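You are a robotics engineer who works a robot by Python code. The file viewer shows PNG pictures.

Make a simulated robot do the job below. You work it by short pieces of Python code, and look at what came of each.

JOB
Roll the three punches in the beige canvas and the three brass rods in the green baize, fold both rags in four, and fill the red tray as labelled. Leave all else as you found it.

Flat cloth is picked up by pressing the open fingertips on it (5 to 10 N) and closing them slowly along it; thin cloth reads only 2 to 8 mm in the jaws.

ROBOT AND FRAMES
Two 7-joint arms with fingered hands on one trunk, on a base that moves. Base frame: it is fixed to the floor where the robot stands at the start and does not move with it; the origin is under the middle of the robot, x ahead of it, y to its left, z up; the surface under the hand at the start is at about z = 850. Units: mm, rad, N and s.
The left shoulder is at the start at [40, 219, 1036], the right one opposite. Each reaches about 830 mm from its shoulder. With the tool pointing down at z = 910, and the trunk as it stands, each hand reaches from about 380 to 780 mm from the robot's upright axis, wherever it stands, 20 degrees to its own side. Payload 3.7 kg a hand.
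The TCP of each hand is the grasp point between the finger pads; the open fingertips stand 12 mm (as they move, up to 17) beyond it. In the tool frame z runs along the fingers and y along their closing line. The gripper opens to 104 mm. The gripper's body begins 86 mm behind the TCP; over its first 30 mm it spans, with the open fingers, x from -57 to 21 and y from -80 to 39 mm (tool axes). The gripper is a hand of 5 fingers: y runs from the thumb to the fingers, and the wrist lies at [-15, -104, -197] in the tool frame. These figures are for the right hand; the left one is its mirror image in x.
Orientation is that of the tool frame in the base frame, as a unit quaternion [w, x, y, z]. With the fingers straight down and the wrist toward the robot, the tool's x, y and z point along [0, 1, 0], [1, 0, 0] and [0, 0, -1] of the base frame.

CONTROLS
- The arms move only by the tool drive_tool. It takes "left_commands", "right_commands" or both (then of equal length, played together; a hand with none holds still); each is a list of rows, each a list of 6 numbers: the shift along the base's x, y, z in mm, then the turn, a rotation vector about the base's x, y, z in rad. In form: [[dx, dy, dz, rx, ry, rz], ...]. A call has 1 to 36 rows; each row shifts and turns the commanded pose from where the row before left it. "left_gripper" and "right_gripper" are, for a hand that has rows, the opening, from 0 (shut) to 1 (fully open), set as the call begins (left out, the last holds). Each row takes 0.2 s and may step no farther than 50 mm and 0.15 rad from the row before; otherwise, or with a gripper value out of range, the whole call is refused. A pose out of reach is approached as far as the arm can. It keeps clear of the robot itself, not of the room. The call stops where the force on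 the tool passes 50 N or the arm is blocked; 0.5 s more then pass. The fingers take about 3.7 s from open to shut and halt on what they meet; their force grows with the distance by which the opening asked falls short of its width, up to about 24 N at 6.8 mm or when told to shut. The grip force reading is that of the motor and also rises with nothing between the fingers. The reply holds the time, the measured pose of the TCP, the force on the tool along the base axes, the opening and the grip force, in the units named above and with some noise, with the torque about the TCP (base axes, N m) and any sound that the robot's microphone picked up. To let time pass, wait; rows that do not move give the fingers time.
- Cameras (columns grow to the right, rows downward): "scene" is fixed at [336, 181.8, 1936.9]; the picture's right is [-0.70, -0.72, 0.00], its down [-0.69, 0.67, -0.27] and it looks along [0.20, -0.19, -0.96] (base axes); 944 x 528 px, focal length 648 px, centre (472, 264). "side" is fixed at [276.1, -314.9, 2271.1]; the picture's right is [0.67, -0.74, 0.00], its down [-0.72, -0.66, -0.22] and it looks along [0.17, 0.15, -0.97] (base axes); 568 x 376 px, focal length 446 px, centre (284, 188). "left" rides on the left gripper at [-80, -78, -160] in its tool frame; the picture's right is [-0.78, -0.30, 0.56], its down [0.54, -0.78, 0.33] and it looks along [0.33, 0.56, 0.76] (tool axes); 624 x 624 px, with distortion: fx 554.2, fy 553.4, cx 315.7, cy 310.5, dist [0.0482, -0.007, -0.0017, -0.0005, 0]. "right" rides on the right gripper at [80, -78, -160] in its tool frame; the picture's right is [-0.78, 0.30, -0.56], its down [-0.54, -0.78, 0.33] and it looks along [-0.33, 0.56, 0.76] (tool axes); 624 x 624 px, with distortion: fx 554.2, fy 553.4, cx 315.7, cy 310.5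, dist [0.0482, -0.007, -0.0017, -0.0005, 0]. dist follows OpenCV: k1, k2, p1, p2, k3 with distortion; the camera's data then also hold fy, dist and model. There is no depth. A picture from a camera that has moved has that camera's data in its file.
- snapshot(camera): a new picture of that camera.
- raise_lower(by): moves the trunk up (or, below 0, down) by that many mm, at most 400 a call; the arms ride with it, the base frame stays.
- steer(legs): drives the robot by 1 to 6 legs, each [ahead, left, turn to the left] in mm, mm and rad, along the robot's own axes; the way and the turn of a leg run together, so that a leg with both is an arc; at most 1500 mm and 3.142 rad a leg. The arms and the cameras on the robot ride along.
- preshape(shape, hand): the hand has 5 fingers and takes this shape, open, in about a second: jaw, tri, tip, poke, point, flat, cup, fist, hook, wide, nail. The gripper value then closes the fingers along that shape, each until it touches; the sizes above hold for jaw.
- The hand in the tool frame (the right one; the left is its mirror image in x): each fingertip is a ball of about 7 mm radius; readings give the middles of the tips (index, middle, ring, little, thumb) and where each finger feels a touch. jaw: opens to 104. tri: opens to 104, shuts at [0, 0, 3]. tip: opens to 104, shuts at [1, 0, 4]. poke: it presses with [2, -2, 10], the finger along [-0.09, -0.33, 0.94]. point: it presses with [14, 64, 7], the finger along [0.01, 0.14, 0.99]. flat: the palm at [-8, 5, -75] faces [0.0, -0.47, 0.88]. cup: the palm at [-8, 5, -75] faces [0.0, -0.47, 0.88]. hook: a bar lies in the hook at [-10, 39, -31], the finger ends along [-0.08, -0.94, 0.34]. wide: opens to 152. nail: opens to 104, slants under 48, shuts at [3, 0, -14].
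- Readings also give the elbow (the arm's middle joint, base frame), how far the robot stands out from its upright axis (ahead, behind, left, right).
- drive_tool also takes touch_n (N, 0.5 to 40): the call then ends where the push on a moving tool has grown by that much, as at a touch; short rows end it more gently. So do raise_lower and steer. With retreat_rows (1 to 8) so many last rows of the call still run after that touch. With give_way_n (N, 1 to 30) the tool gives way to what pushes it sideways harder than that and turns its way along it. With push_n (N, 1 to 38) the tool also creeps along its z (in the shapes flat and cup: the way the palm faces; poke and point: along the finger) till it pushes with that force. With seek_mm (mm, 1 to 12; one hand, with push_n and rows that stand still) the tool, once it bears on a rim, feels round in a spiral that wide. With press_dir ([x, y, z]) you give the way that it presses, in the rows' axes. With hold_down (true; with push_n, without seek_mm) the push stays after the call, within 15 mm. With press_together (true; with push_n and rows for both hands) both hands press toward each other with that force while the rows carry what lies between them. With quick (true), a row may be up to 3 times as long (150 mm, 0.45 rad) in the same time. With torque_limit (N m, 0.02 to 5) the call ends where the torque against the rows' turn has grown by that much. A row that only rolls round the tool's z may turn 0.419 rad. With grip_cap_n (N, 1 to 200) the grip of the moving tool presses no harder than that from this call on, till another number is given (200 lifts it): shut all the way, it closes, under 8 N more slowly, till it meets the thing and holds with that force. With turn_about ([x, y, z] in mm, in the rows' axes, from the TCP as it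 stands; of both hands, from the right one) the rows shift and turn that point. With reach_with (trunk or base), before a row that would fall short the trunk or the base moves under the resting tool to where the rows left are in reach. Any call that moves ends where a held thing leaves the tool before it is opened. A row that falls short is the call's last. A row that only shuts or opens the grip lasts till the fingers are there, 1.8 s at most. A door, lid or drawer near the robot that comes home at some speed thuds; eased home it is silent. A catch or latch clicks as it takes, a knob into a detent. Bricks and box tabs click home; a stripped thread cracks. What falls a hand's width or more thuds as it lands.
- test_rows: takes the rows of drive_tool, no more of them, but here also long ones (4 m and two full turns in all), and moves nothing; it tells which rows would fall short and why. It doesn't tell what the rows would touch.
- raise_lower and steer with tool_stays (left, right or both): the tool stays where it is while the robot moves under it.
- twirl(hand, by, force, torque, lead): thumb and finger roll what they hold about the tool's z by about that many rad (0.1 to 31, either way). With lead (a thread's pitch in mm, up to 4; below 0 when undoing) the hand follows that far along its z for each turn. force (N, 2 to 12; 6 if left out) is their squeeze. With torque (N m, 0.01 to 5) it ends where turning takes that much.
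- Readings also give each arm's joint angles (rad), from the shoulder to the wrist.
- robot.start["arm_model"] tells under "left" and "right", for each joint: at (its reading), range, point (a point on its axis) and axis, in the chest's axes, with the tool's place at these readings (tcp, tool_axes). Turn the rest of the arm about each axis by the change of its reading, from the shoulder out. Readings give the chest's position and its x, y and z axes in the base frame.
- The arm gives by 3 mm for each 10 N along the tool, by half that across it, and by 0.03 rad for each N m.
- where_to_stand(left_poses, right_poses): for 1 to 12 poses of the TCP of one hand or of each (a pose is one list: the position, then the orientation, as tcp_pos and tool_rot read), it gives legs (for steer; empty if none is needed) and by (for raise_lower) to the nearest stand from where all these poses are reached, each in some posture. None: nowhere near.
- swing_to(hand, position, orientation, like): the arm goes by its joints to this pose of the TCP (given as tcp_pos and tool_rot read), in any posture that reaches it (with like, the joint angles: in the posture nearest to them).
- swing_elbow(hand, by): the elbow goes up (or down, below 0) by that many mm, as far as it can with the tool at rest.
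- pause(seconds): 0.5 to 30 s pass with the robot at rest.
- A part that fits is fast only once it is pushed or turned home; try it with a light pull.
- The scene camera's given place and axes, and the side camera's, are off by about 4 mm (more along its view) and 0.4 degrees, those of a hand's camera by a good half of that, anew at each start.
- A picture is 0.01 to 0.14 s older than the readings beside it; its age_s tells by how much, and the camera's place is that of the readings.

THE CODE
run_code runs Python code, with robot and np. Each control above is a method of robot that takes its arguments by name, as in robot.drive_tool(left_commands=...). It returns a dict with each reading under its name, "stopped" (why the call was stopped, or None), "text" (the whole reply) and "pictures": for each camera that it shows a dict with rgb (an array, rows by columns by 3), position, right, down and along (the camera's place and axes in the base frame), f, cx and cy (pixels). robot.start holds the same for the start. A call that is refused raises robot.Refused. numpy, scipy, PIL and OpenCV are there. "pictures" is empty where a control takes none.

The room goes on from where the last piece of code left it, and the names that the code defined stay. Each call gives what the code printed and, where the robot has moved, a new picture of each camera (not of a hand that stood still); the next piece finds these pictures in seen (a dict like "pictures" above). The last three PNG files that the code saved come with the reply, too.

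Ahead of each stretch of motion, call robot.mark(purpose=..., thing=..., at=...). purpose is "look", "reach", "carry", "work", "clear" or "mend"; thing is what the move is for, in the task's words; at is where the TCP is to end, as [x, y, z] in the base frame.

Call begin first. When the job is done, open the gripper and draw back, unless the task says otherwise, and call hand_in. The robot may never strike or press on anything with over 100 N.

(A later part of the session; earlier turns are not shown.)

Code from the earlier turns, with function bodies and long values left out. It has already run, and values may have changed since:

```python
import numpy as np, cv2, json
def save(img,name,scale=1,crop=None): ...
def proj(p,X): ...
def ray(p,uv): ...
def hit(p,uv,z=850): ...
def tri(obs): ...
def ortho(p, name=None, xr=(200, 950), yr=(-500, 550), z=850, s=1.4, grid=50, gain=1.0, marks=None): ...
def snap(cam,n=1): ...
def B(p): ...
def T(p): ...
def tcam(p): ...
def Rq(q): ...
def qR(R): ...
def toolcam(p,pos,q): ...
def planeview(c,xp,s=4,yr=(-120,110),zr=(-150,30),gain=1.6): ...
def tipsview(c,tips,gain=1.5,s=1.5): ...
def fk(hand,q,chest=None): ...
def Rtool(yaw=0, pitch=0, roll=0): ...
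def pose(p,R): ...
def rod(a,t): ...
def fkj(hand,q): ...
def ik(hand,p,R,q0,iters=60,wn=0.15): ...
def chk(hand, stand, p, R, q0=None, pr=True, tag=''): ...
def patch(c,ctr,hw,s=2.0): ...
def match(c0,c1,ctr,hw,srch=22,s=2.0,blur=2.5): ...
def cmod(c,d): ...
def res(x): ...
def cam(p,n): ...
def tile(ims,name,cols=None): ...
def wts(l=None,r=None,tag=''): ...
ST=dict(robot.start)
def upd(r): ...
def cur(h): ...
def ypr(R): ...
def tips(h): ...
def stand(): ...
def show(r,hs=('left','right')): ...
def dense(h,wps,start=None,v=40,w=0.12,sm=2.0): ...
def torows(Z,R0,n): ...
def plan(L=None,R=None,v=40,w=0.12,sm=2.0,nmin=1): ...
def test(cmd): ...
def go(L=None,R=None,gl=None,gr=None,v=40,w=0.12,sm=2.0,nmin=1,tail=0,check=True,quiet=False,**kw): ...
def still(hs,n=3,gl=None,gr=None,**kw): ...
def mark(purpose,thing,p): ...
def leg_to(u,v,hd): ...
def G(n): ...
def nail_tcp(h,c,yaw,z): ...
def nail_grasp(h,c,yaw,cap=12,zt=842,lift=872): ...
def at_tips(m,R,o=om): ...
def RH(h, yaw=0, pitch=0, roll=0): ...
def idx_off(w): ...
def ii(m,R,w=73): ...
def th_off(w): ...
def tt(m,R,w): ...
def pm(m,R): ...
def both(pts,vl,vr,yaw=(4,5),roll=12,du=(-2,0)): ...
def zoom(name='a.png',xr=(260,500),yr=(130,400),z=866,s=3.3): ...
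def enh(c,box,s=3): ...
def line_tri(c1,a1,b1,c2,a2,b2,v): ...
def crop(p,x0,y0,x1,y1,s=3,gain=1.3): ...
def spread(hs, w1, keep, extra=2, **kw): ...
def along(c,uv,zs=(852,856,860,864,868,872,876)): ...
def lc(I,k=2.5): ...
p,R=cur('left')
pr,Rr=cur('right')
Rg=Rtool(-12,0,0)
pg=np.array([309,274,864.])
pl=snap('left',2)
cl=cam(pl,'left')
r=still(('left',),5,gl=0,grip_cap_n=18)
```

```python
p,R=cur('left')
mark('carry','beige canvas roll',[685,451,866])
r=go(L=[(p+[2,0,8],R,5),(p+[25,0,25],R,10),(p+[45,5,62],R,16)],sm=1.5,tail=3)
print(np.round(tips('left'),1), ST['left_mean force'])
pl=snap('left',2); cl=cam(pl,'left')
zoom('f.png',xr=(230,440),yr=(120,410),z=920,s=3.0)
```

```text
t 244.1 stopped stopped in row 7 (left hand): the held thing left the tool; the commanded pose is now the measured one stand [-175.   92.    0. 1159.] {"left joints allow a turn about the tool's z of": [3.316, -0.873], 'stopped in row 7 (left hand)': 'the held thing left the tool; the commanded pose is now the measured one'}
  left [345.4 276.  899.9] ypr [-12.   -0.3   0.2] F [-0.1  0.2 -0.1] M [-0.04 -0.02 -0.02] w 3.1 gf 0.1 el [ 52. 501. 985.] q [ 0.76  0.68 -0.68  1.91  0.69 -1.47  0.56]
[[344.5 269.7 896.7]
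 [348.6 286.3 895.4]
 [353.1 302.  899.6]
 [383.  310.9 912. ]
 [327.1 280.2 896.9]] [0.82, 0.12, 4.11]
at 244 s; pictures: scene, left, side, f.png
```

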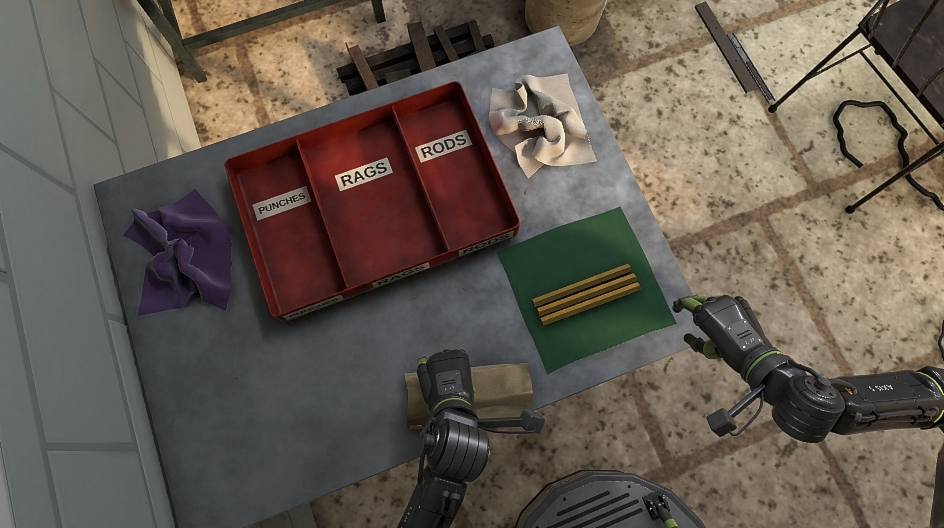

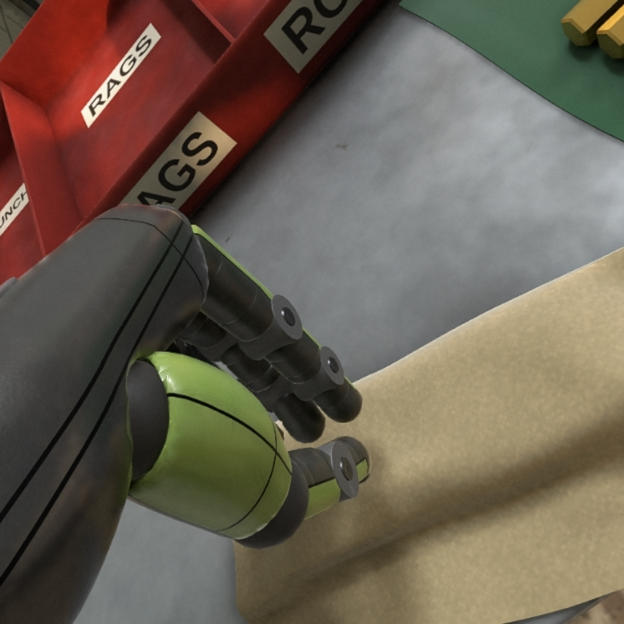

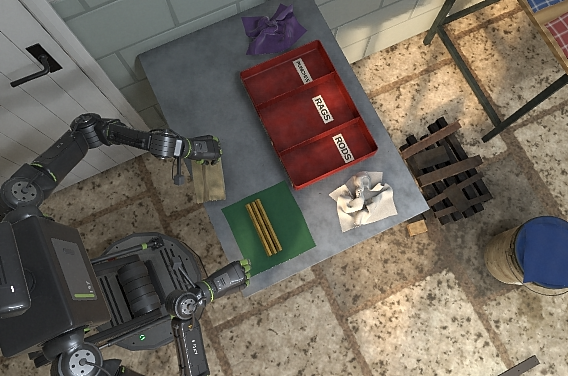

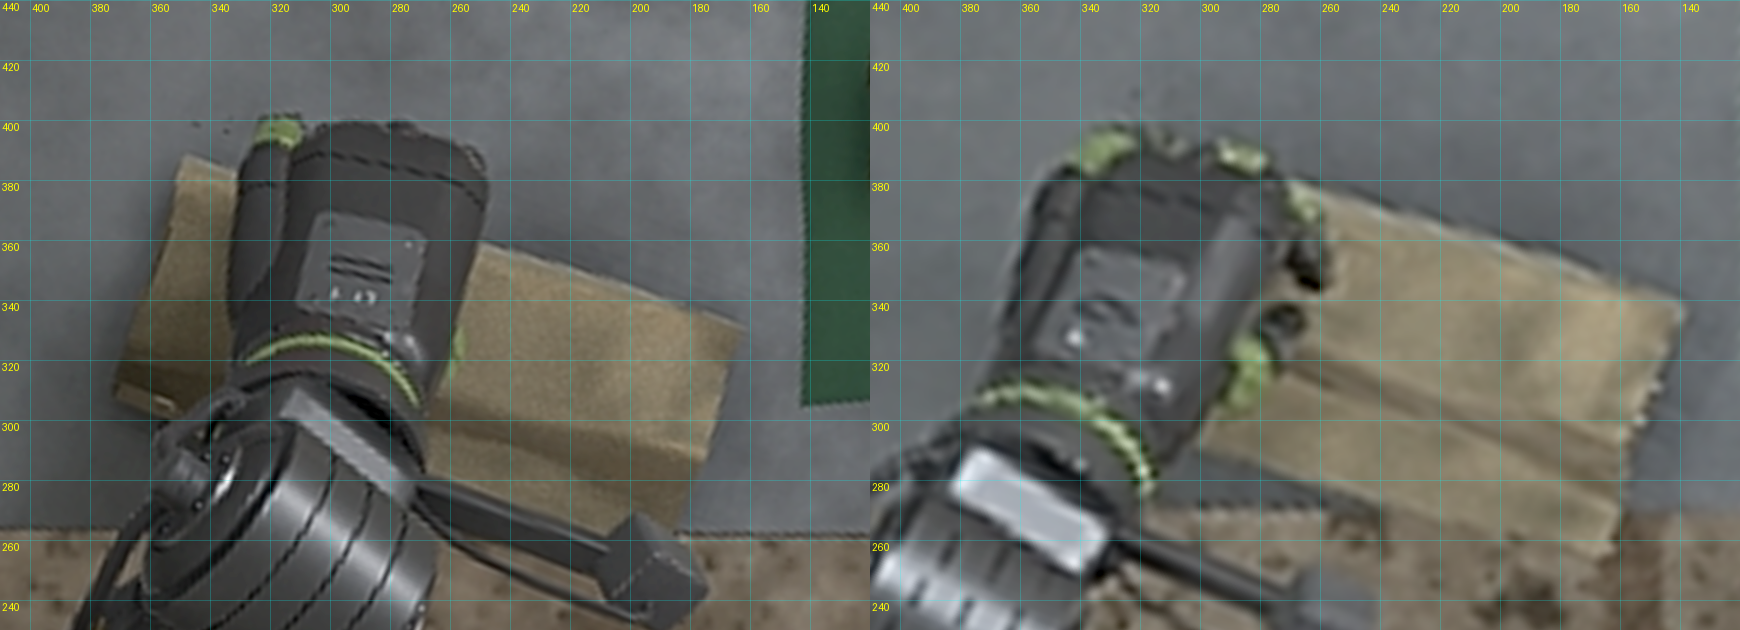

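```python
zoom('f.png',xr=(230,420),yr=(120,410),z=864,s=3.2)
pl=snap('left',3); cl=cam(pl,'left')
ortho(cl,'b.png',xr=(230,410),yr=(140,400),z=862,s=4,grid=20,gain=1.3)
c=toolcam(pl,ST['left_tcp_pos'],ST['left_tool_rot'])
planeview(c,-3,s=4,yr=(-100,100),zr=(-110,30)).save('d.png')
```

```text
at 244 s; pictures: f.png, b.png, d.png
```

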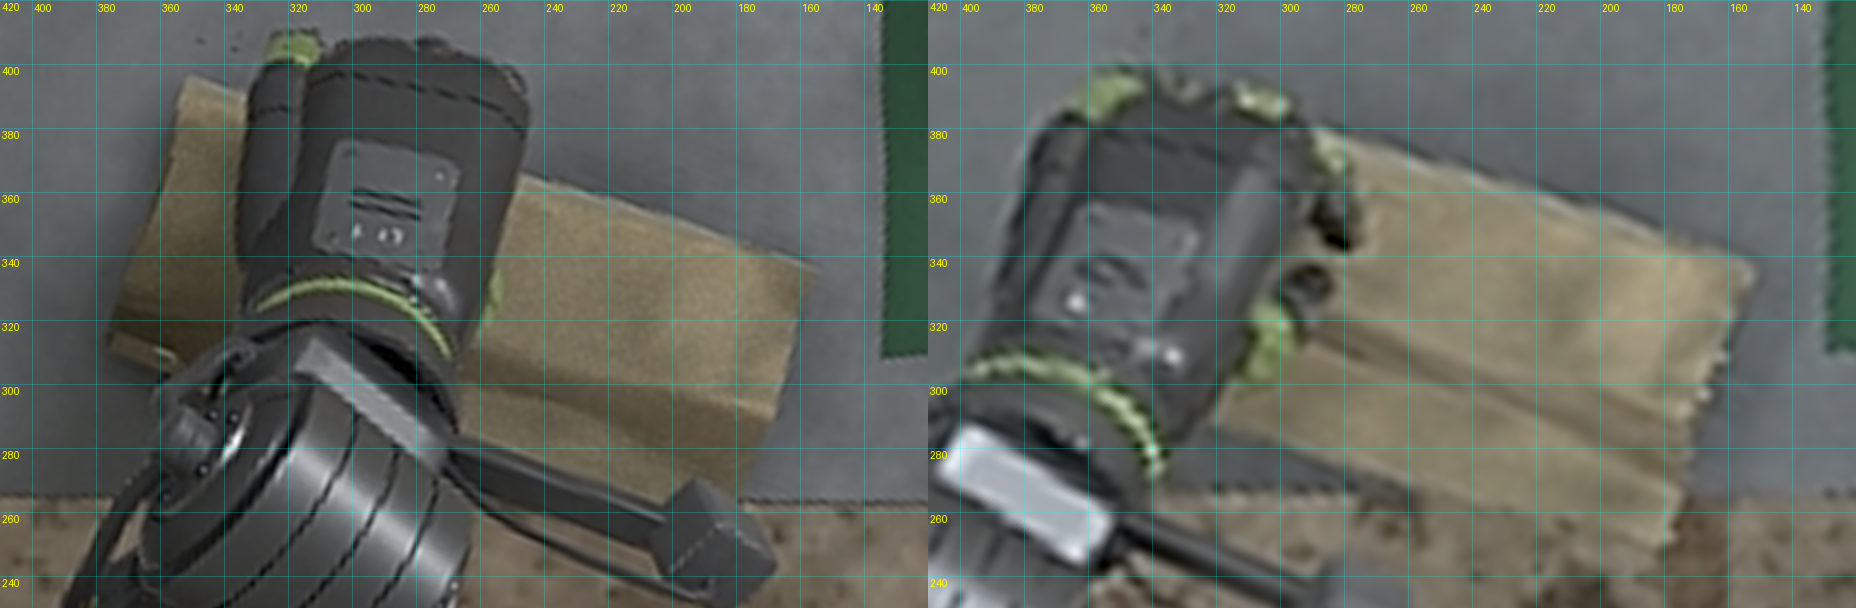

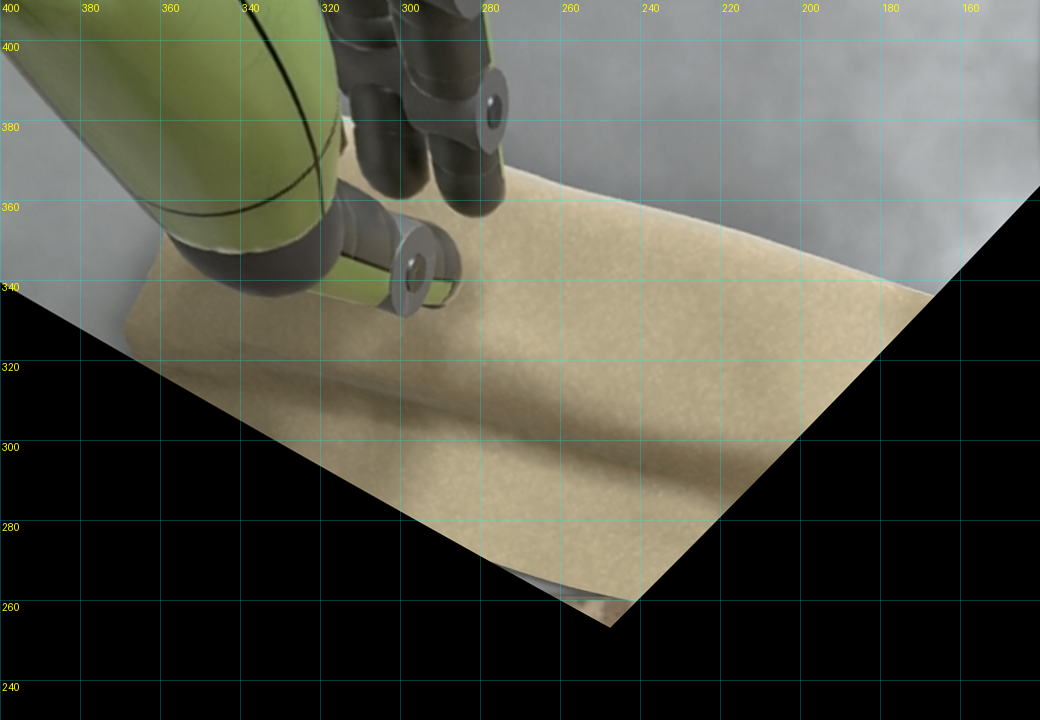

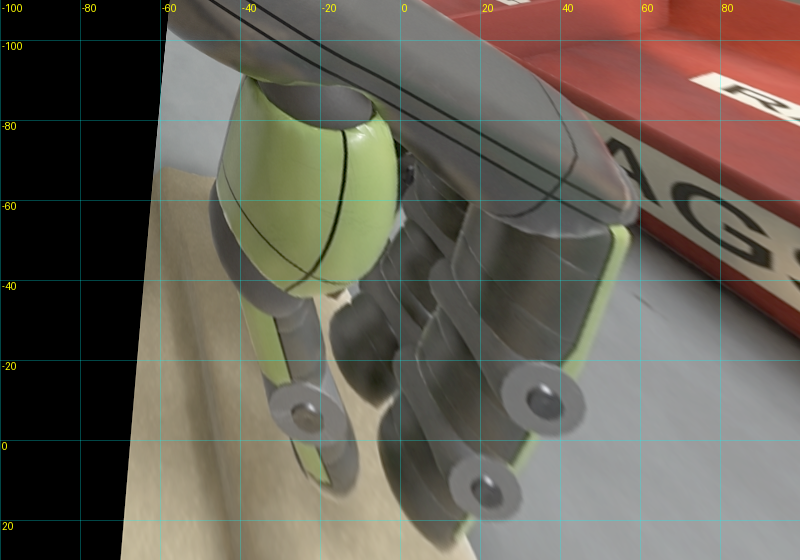

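```python
ax=np.array([0.29,0.957,0]); nr=np.array([0.957,-0.29,0])
RR=Rtool(-17,0,33); RL=Rtool(-17,0,-14)
pinch=np.array([316.5,175.5,859.5])
wr=pm(pinch,RR)
com=np.array([342.2-3,273.1+2,876.5])+5*ax     # where the balance point will be once the end is up (left hand frame)
pL=com-RL@np.array([4,0,-12.]); print('left TCP',pL, np.round(np.array([[-6,42,4],[11,42,4],[28,43,0],[43,42,-13],[0,-43,2.7]])@RL.T+pL,1))
mark('reach','beige canvas roll',wr[0])
kw=dict(L=[(cur('left')[0]+[-3,0,2],Rtool(-15,0,-8)),(pL+[0,0,24],RL)],R=[(wr[0]+[-5,-45,55],Rtool(-13,4,28)),(wr[0]+[0,-6,22],RR,20),(wr[0],RR,10)])
print(test(plan(**kw,v=40,w=0.1)))
```

```text
left TCP [338.66647853 273.39719362 865.82413887] [[376.8 254.6 863.4]
 [381.7 270.4 859.3]
 [387.7 286.8 859.1]
 [391.9 304.  868. ]
 [297.4 285.3 863.2]]
every row is in reach
at 244 s; pictures: scene, side
```

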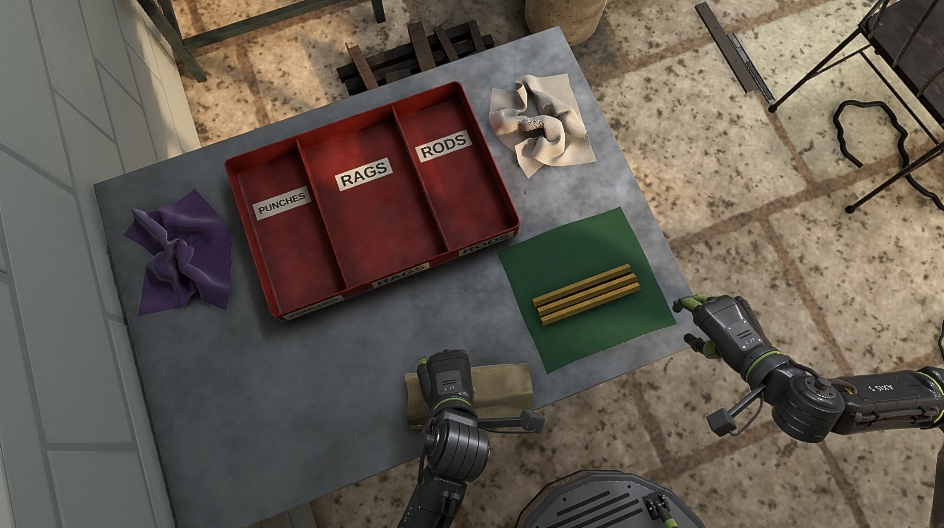

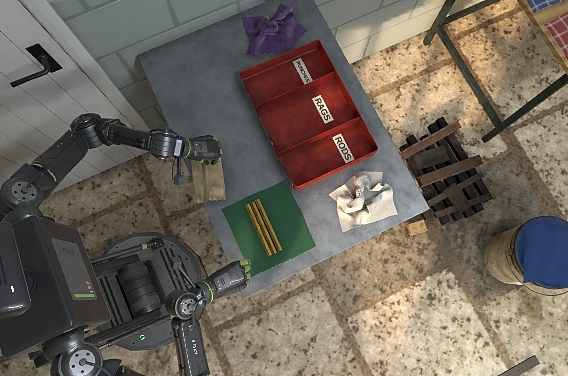

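```python
r=go(**kw,gl=70/104,gr=58/104,v=36,w=0.09)
for h in('left','right'): print(np.round(tips(h),1))
pl=snap('left',2); pr_=snap('right',2); cl=cam(pl,'left'); cr=cam(pr_,'right')
tile([ortho(c,None,xr=(250,410),yr=(130,380),z=860,s=3.6,grid=20,gain=1.5,marks=tips(h)) for c,h in ((cl,'left'),(cr,'right'))],'b.png',2)
```

```text
t 247.9 stopped None stand [-175.   92.    0. 1159.] {"left joints allow a turn about the tool's z of": [2.967, -2.793], "right joints allow a turn about the tool's z of": [1.745, -6.283]}
  left [338.7 272.9 890.1] ypr [-17.  -0. -14.] F [-0.1  0.4  0. ] M [-0.03 -0.02 -0.01] w 69.3 gf 0.1 el [ 27. 514. 976.] q [ 0.65  0.73 -0.55  1.84  0.96 -1.28  0.43]
  right [316.3 174.5 862.3] ypr [-17.   -0.2  32.7] F [-0.4  0.1  0.3] M [-0.04 -0.02 -0.02] w 57.0 gf 0.1 el [  80. -170.  930.] q [ 0.72  0.19 -1.08  1.82  0.12 -1.4   1.68]
[[377.2 254.1 887.9]
 [381.8 268.9 884.1]
 [387.  285.3 883.3]
 [393.8 303.  892.2]
 [296.6 285.3 887.2]]
[[351.5 166.  858.4]
 [302.4 143.8 896.7]
 [294.9 127.1 896.3]
 [290.6 115.8 894.3]
 [282.  186.6 859.8]]
at 248 s; pictures: scene, right, left, side, b.png
```

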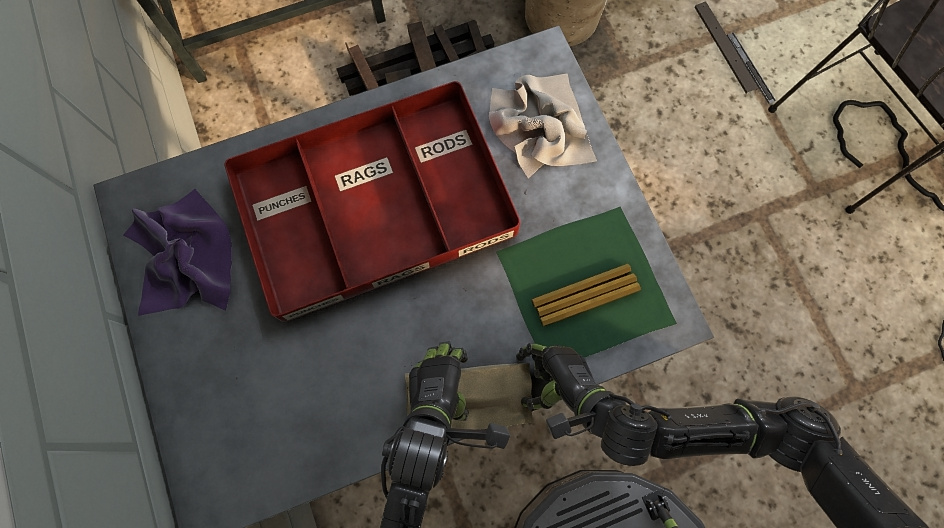

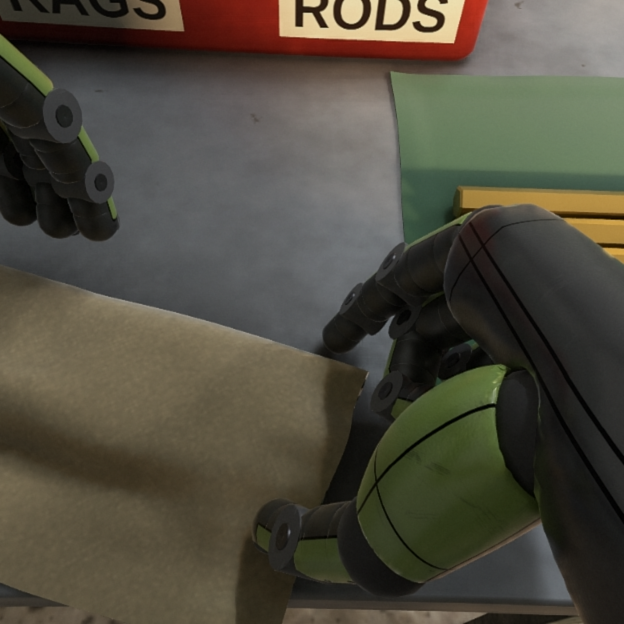

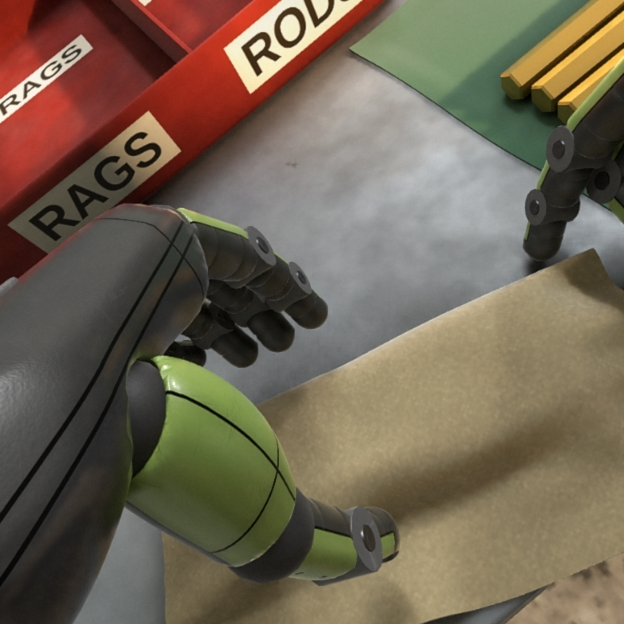

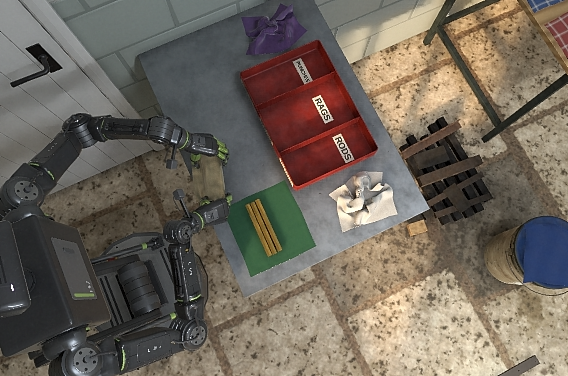

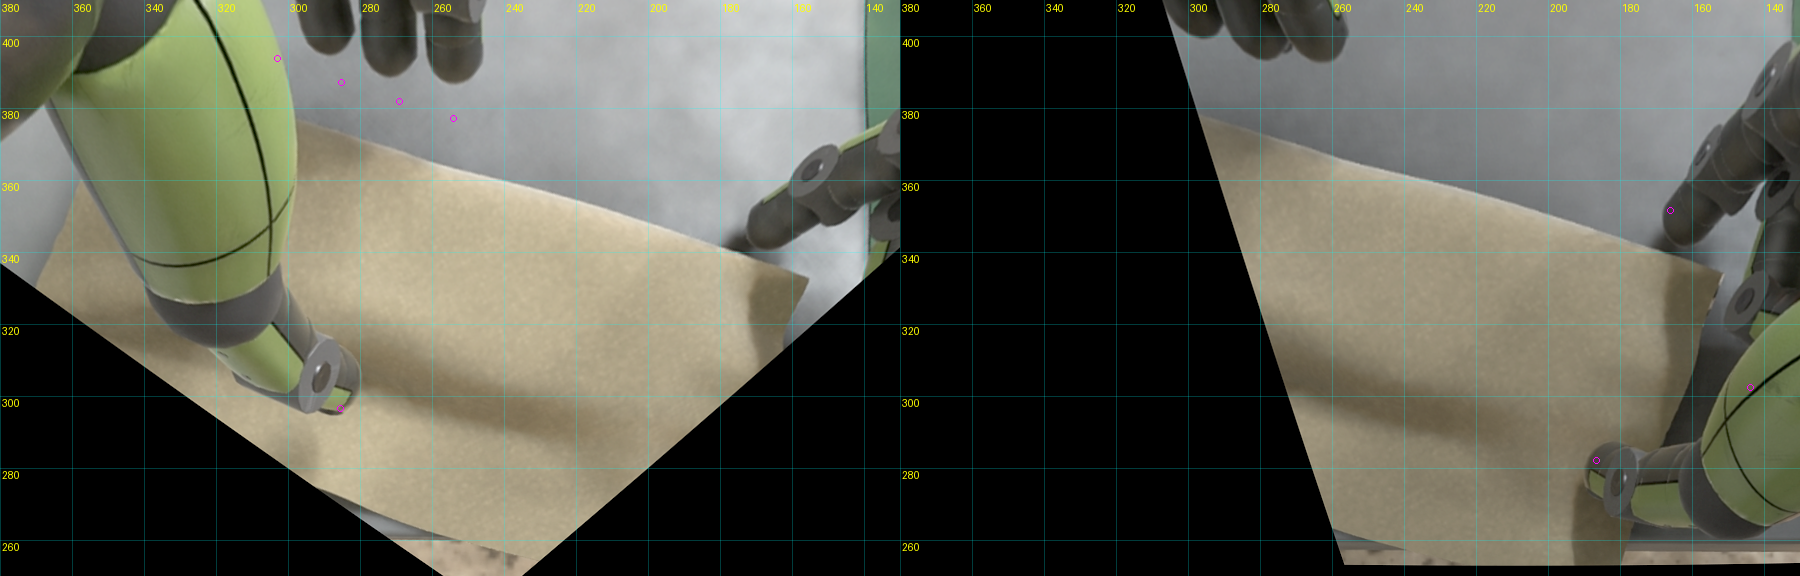

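```python
mark('work','beige canvas roll',cur('right')[0]+4*ax)
d=(4*ax+np.array([0,0,0.4]))/4
r=upd(robot.drive_tool(right_commands=[list(map(float,np.r_[B(d),0,0,0]))]*4+[[0.]*6]*9,right_gripper=0,grip_cap_n=15)); show(r,['right'])
print(np.round(tips('right')[[0,4]],1))
```

```text
t 250.9 stopped None stand [-175.   92.    0. 1159.] {'left_mean force': [0.04, 0.43, 0.18], 'right_mean force': [-0.02, 0.04, 0.99], "right joints allow a turn about the tool's z of": [1.745, -6.283]}
  right [317.4 177.9 863.8] ypr [-17.   -0.1  32.8] F [0.2 0.7 2.2] M [0.02 0.02 0.01] w 0.0 gf 15.0 el [  81. -168.  930.] q [ 0.73  0.18 -1.08  1.81  0.12 -1.4   1.68]
[[322.6 179.9 860.7]
 [305.1 182.8 860.9]]
at 251 s; pictures: scene, right, side
```

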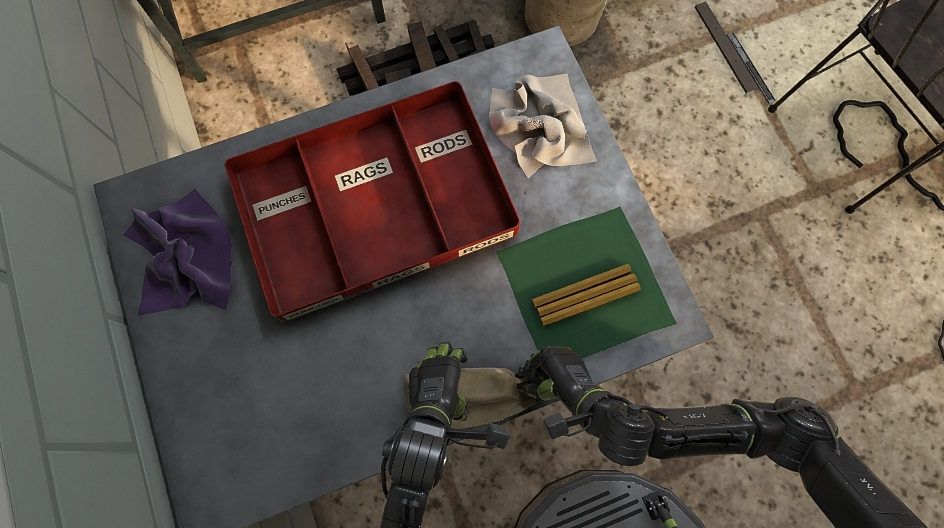

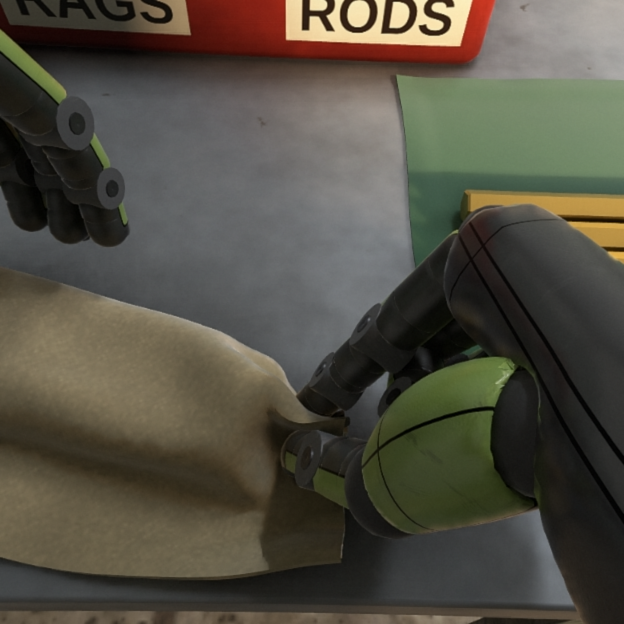

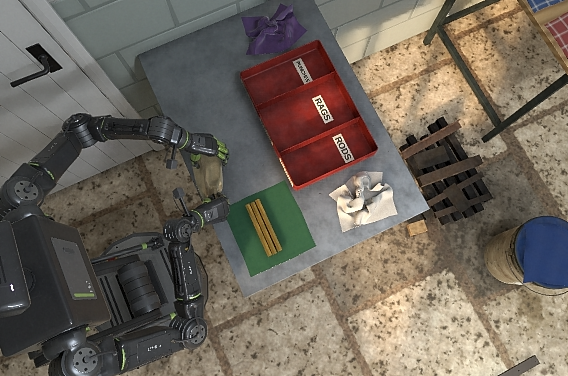

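```python
p,R=cur('right')
mark('work','beige canvas roll',p+15*ax+[0,0,52])
r=go(L=[(pL+[1,0,0.5],RL)],R=[(p+3*ax+[0.5,0,20],R),(p+15*ax+[1,0,52],R)],v=9,sm=1.5,tail=2)
print(ST['right_mean force'],ST['left_mean force'])
for h in('left','right'): print(np.round(tips(h),1))
pl=snap('left',3); pr_=snap('right',3); cl=cam(pl,'left'); cr=cam(pr_,'right')
crop(pl,200,150,624,624,s=2.1,gain=1.6).save('d.png'); crop(pr_,0,100,420,624,s=2.0,gain=1.7).save('e.png')
```

```text
t 253.4 stopped None stand [-175.   92.    0. 1159.] {'left_mean force': [-0.12, 0.44, 0.1], 'right_mean force': [-0.11, 0.24, -1.85], "left joints allow a turn about the tool's z of": [2.967, -2.793], "right joints allow a turn about the tool's z of": [0.873, -4.712]}
  left [339.2 273.7 866.8] ypr [-16.9   0.  -14.1] F [-0.4  0.2  0.1] M [ 0.01 -0.05  0.03] w 69.3 gf 0.1 el [ 19. 513. 968.] q [ 0.61  0.72 -0.56  1.82  0.94 -1.23  0.41]
  right [323.2 192.7 914.9] ypr [-17.1  -0.1  32.7] F [-0.2  0.2 -1.7] M [-0.01 -0.03  0.  ] w 0.0 gf 14.7 el [ 105. -146.  951.] q [ 0.82  0.11 -1.04  1.82  0.19 -1.52  1.66]
[-0.11, 0.24, -1.85] [-0.12, 0.44, 0.1]
[[377.8 254.9 864.7]
 [382.4 269.7 860.8]
 [388.  286.  859.9]
 [394.3 303.8 868.8]
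 [297.1 286.1 863.9]]
[[328.4 194.7 911.8]
 [308.6 155.7 959.3]
 [302.  139.7 956.8]
 [296.8 127.8 955. ]
 [311.9 196.  910.6]]
at 253 s; pictures: scene, right, left, side, d.png, e.png
```

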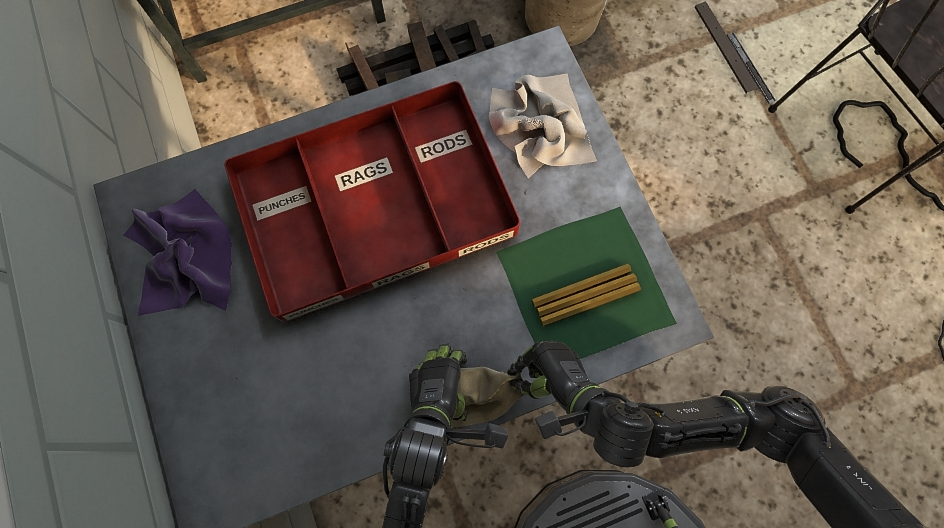

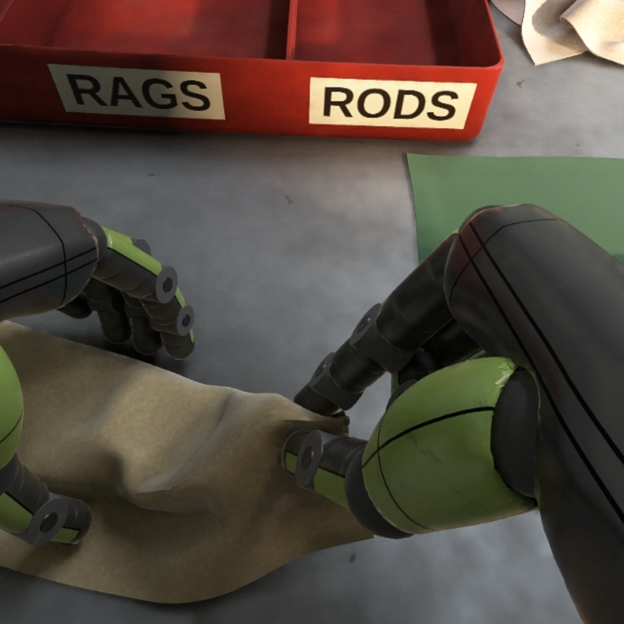

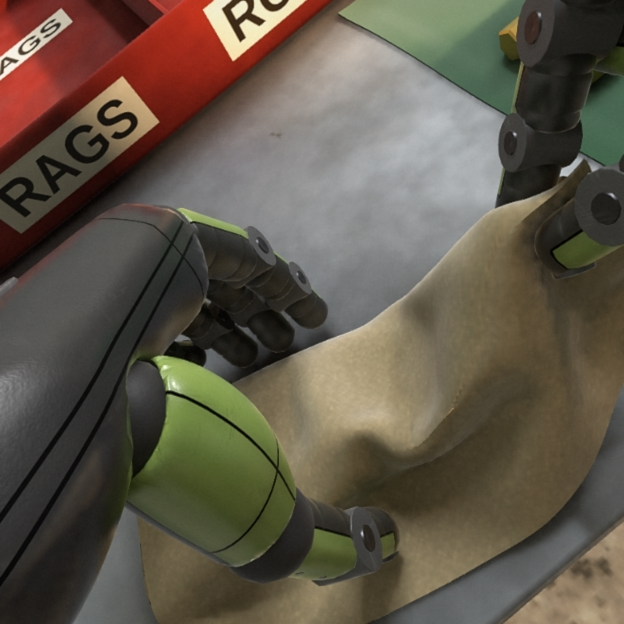

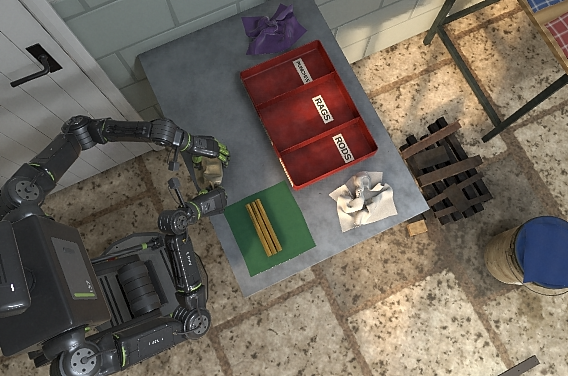

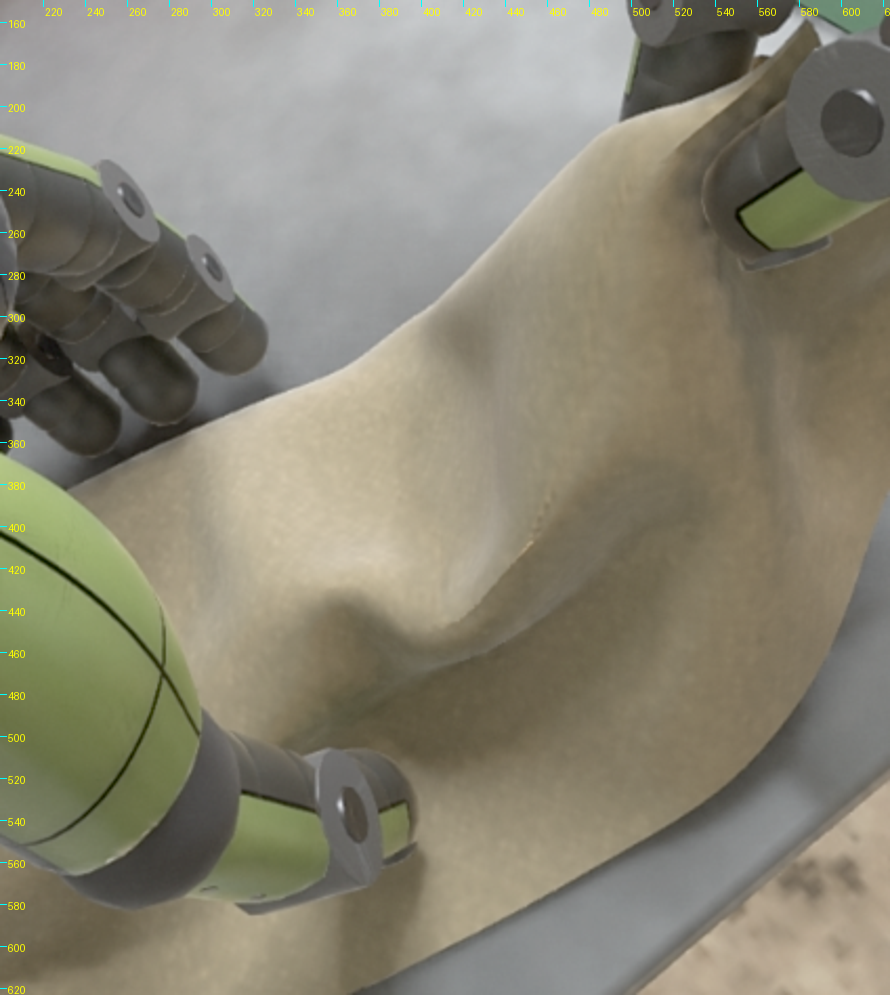

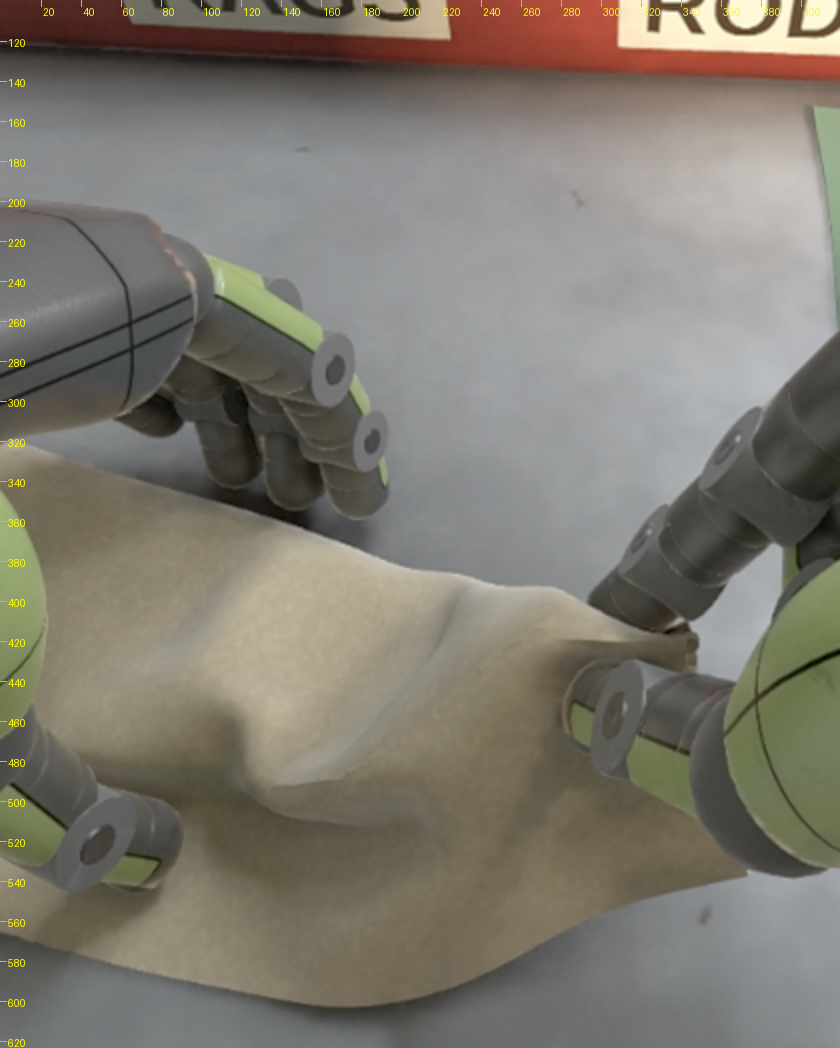

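```python
tile([ortho(c,None,xr=(250,420),yr=(150,400),z=860,s=3.6,grid=20,gain=1.5,marks=tips('left')) for c,h in ((cl,'left'),(cr,'right'))],'b.png',2)
zoom('f.png',xr=(250,420),yr=(150,400),z=872,s=3.6)
print(cl['position'],cr['position'])
print(tri([(cl,np.array([362,440.])),(cr,np.array([113,462.]))]))
print(tri([(cl,np.array([410,447.])),(cr,np.array([140,488.]))]))
```

```text
[ 252.75325638  259.32402779 1040.7       ] [ 242.76733851  197.24938365 1093.        ]
(array([322.15282605, 269.94818424, 865.72269326]), [array([1.8, 1.5]), array([-0.2, -1.9])])
(array([313.98454683, 259.50954776, 855.91575519]), [array([0.2, 0.2]), array([-0. , -0.2])])
at 253 s; pictures: b.png, f.png
```

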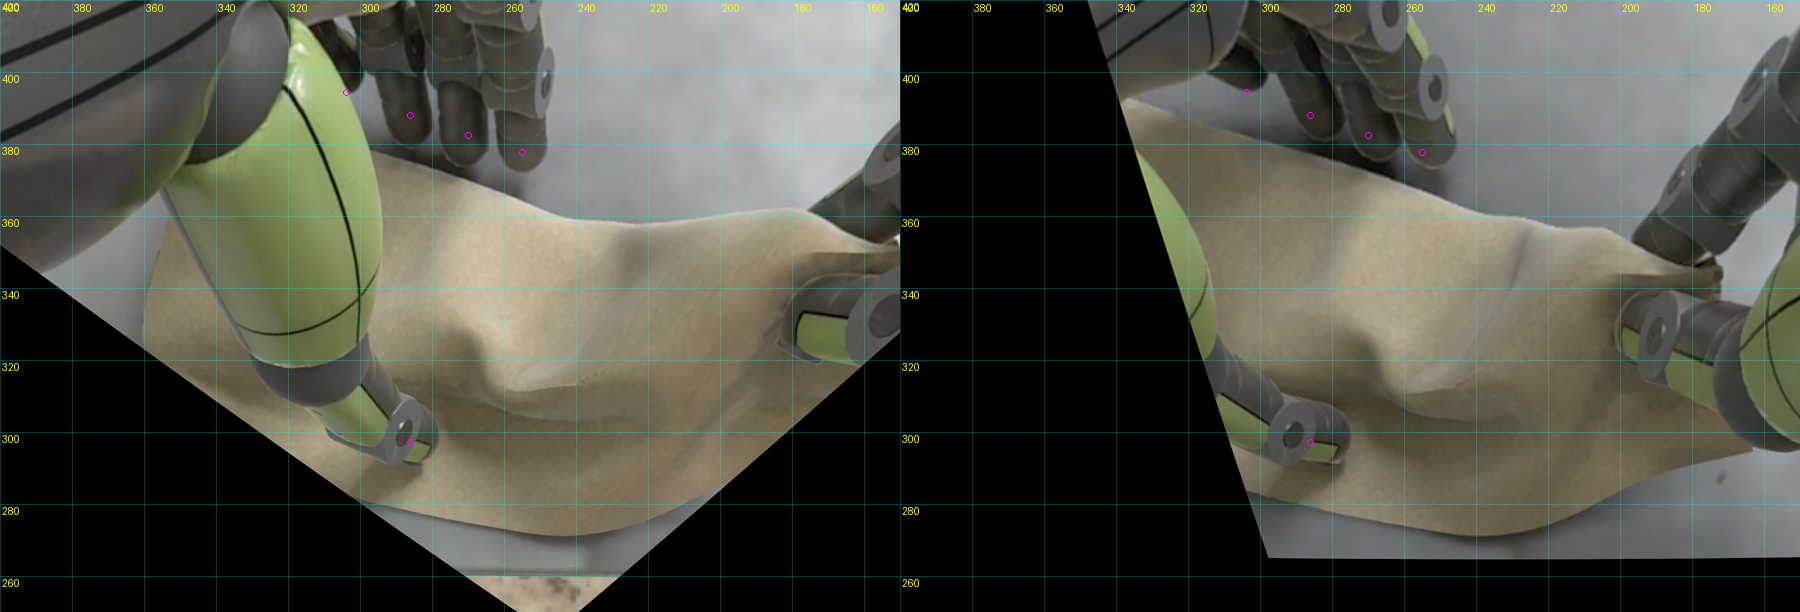

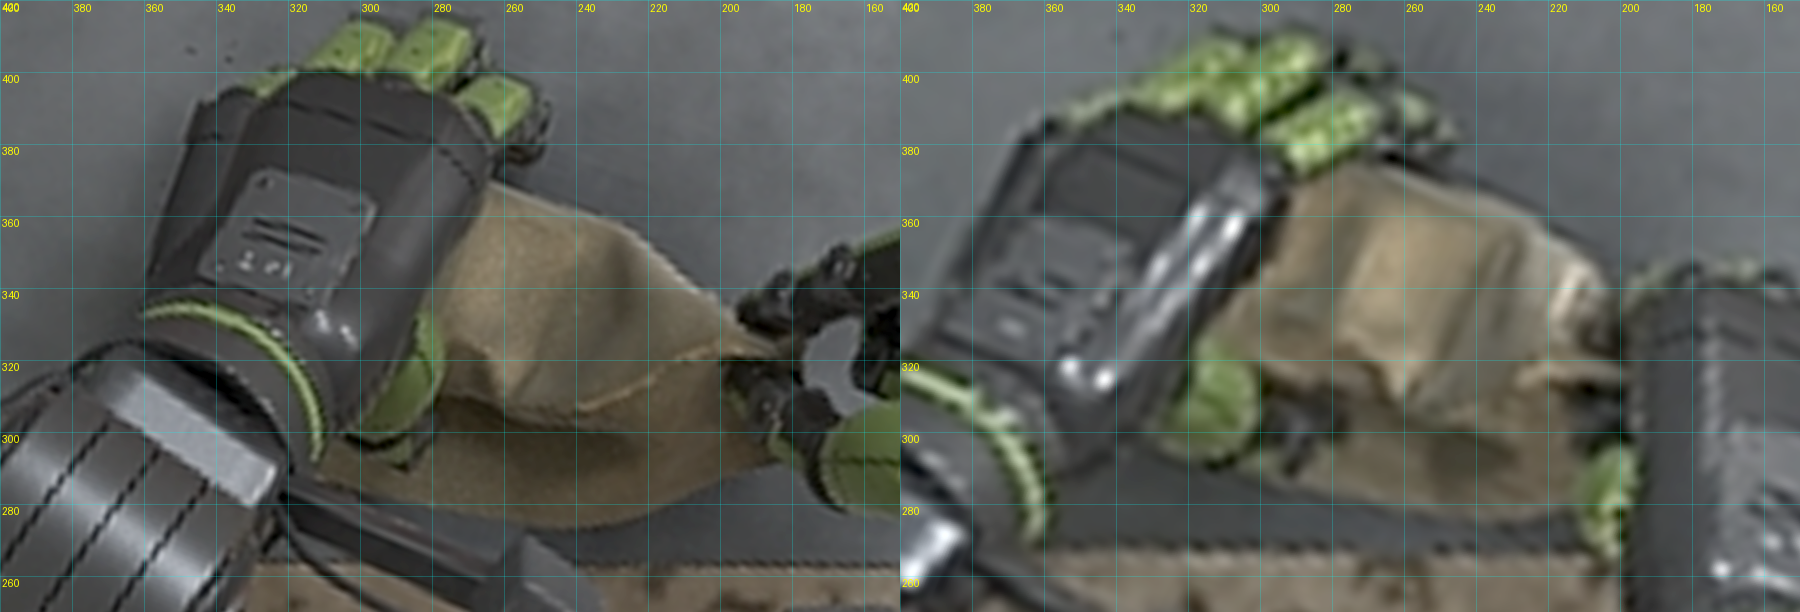

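```python
p,R=cur('right')
mark('work','beige canvas roll',p+4*ax+[0,0,28])
r=go(R=[(p+4*ax+[0,0,28],R)],v=8,sm=1.5,tail=2)
print(ST['right_mean force'],ST['left_mean force'])
pl=snap('left',3); pr_=snap('right',3); cl=cam(pl,'left'); cr=cam(pr_,'right')
crop(pl,200,100,624,624,s=1.9,gain=1.6).save('d.png')
tile([ortho(c,None,xr=(250,420),yr=(150,400),z=860,s=3.6,grid=20,gain=1.5,marks=tips('left')) for c,h in ((cl,'left'),(cr,'right'))],'b.png',2)
zoom('f.png',xr=(250,420),yr=(150,400),z=878,s=3.6)
```

```text
t 254.8 stopped None stand [-175.   92.    0. 1159.] {'left_mean force': [-0.15, 0.35, 0.05], 'right_mean force': [0.08, 0.32, -1.72], "right joints allow a turn about the tool's z of": [1.571, -1.396]}
  right [324.8 196.7 943.1] ypr [-17.1  -0.1  32.7] F [-0.3  0.1 -1.7] M [-0.   -0.02  0.01] w 0.0 gf 15.2 el [ 115. -136.  963.] q [ 0.87  0.08 -1.01  1.83  0.22 -1.58  1.64]
[0.08, 0.32, -1.72] [-0.15, 0.35, 0.05]
at 255 s; pictures: scene, right, side, d.png, b.png, f.png
```

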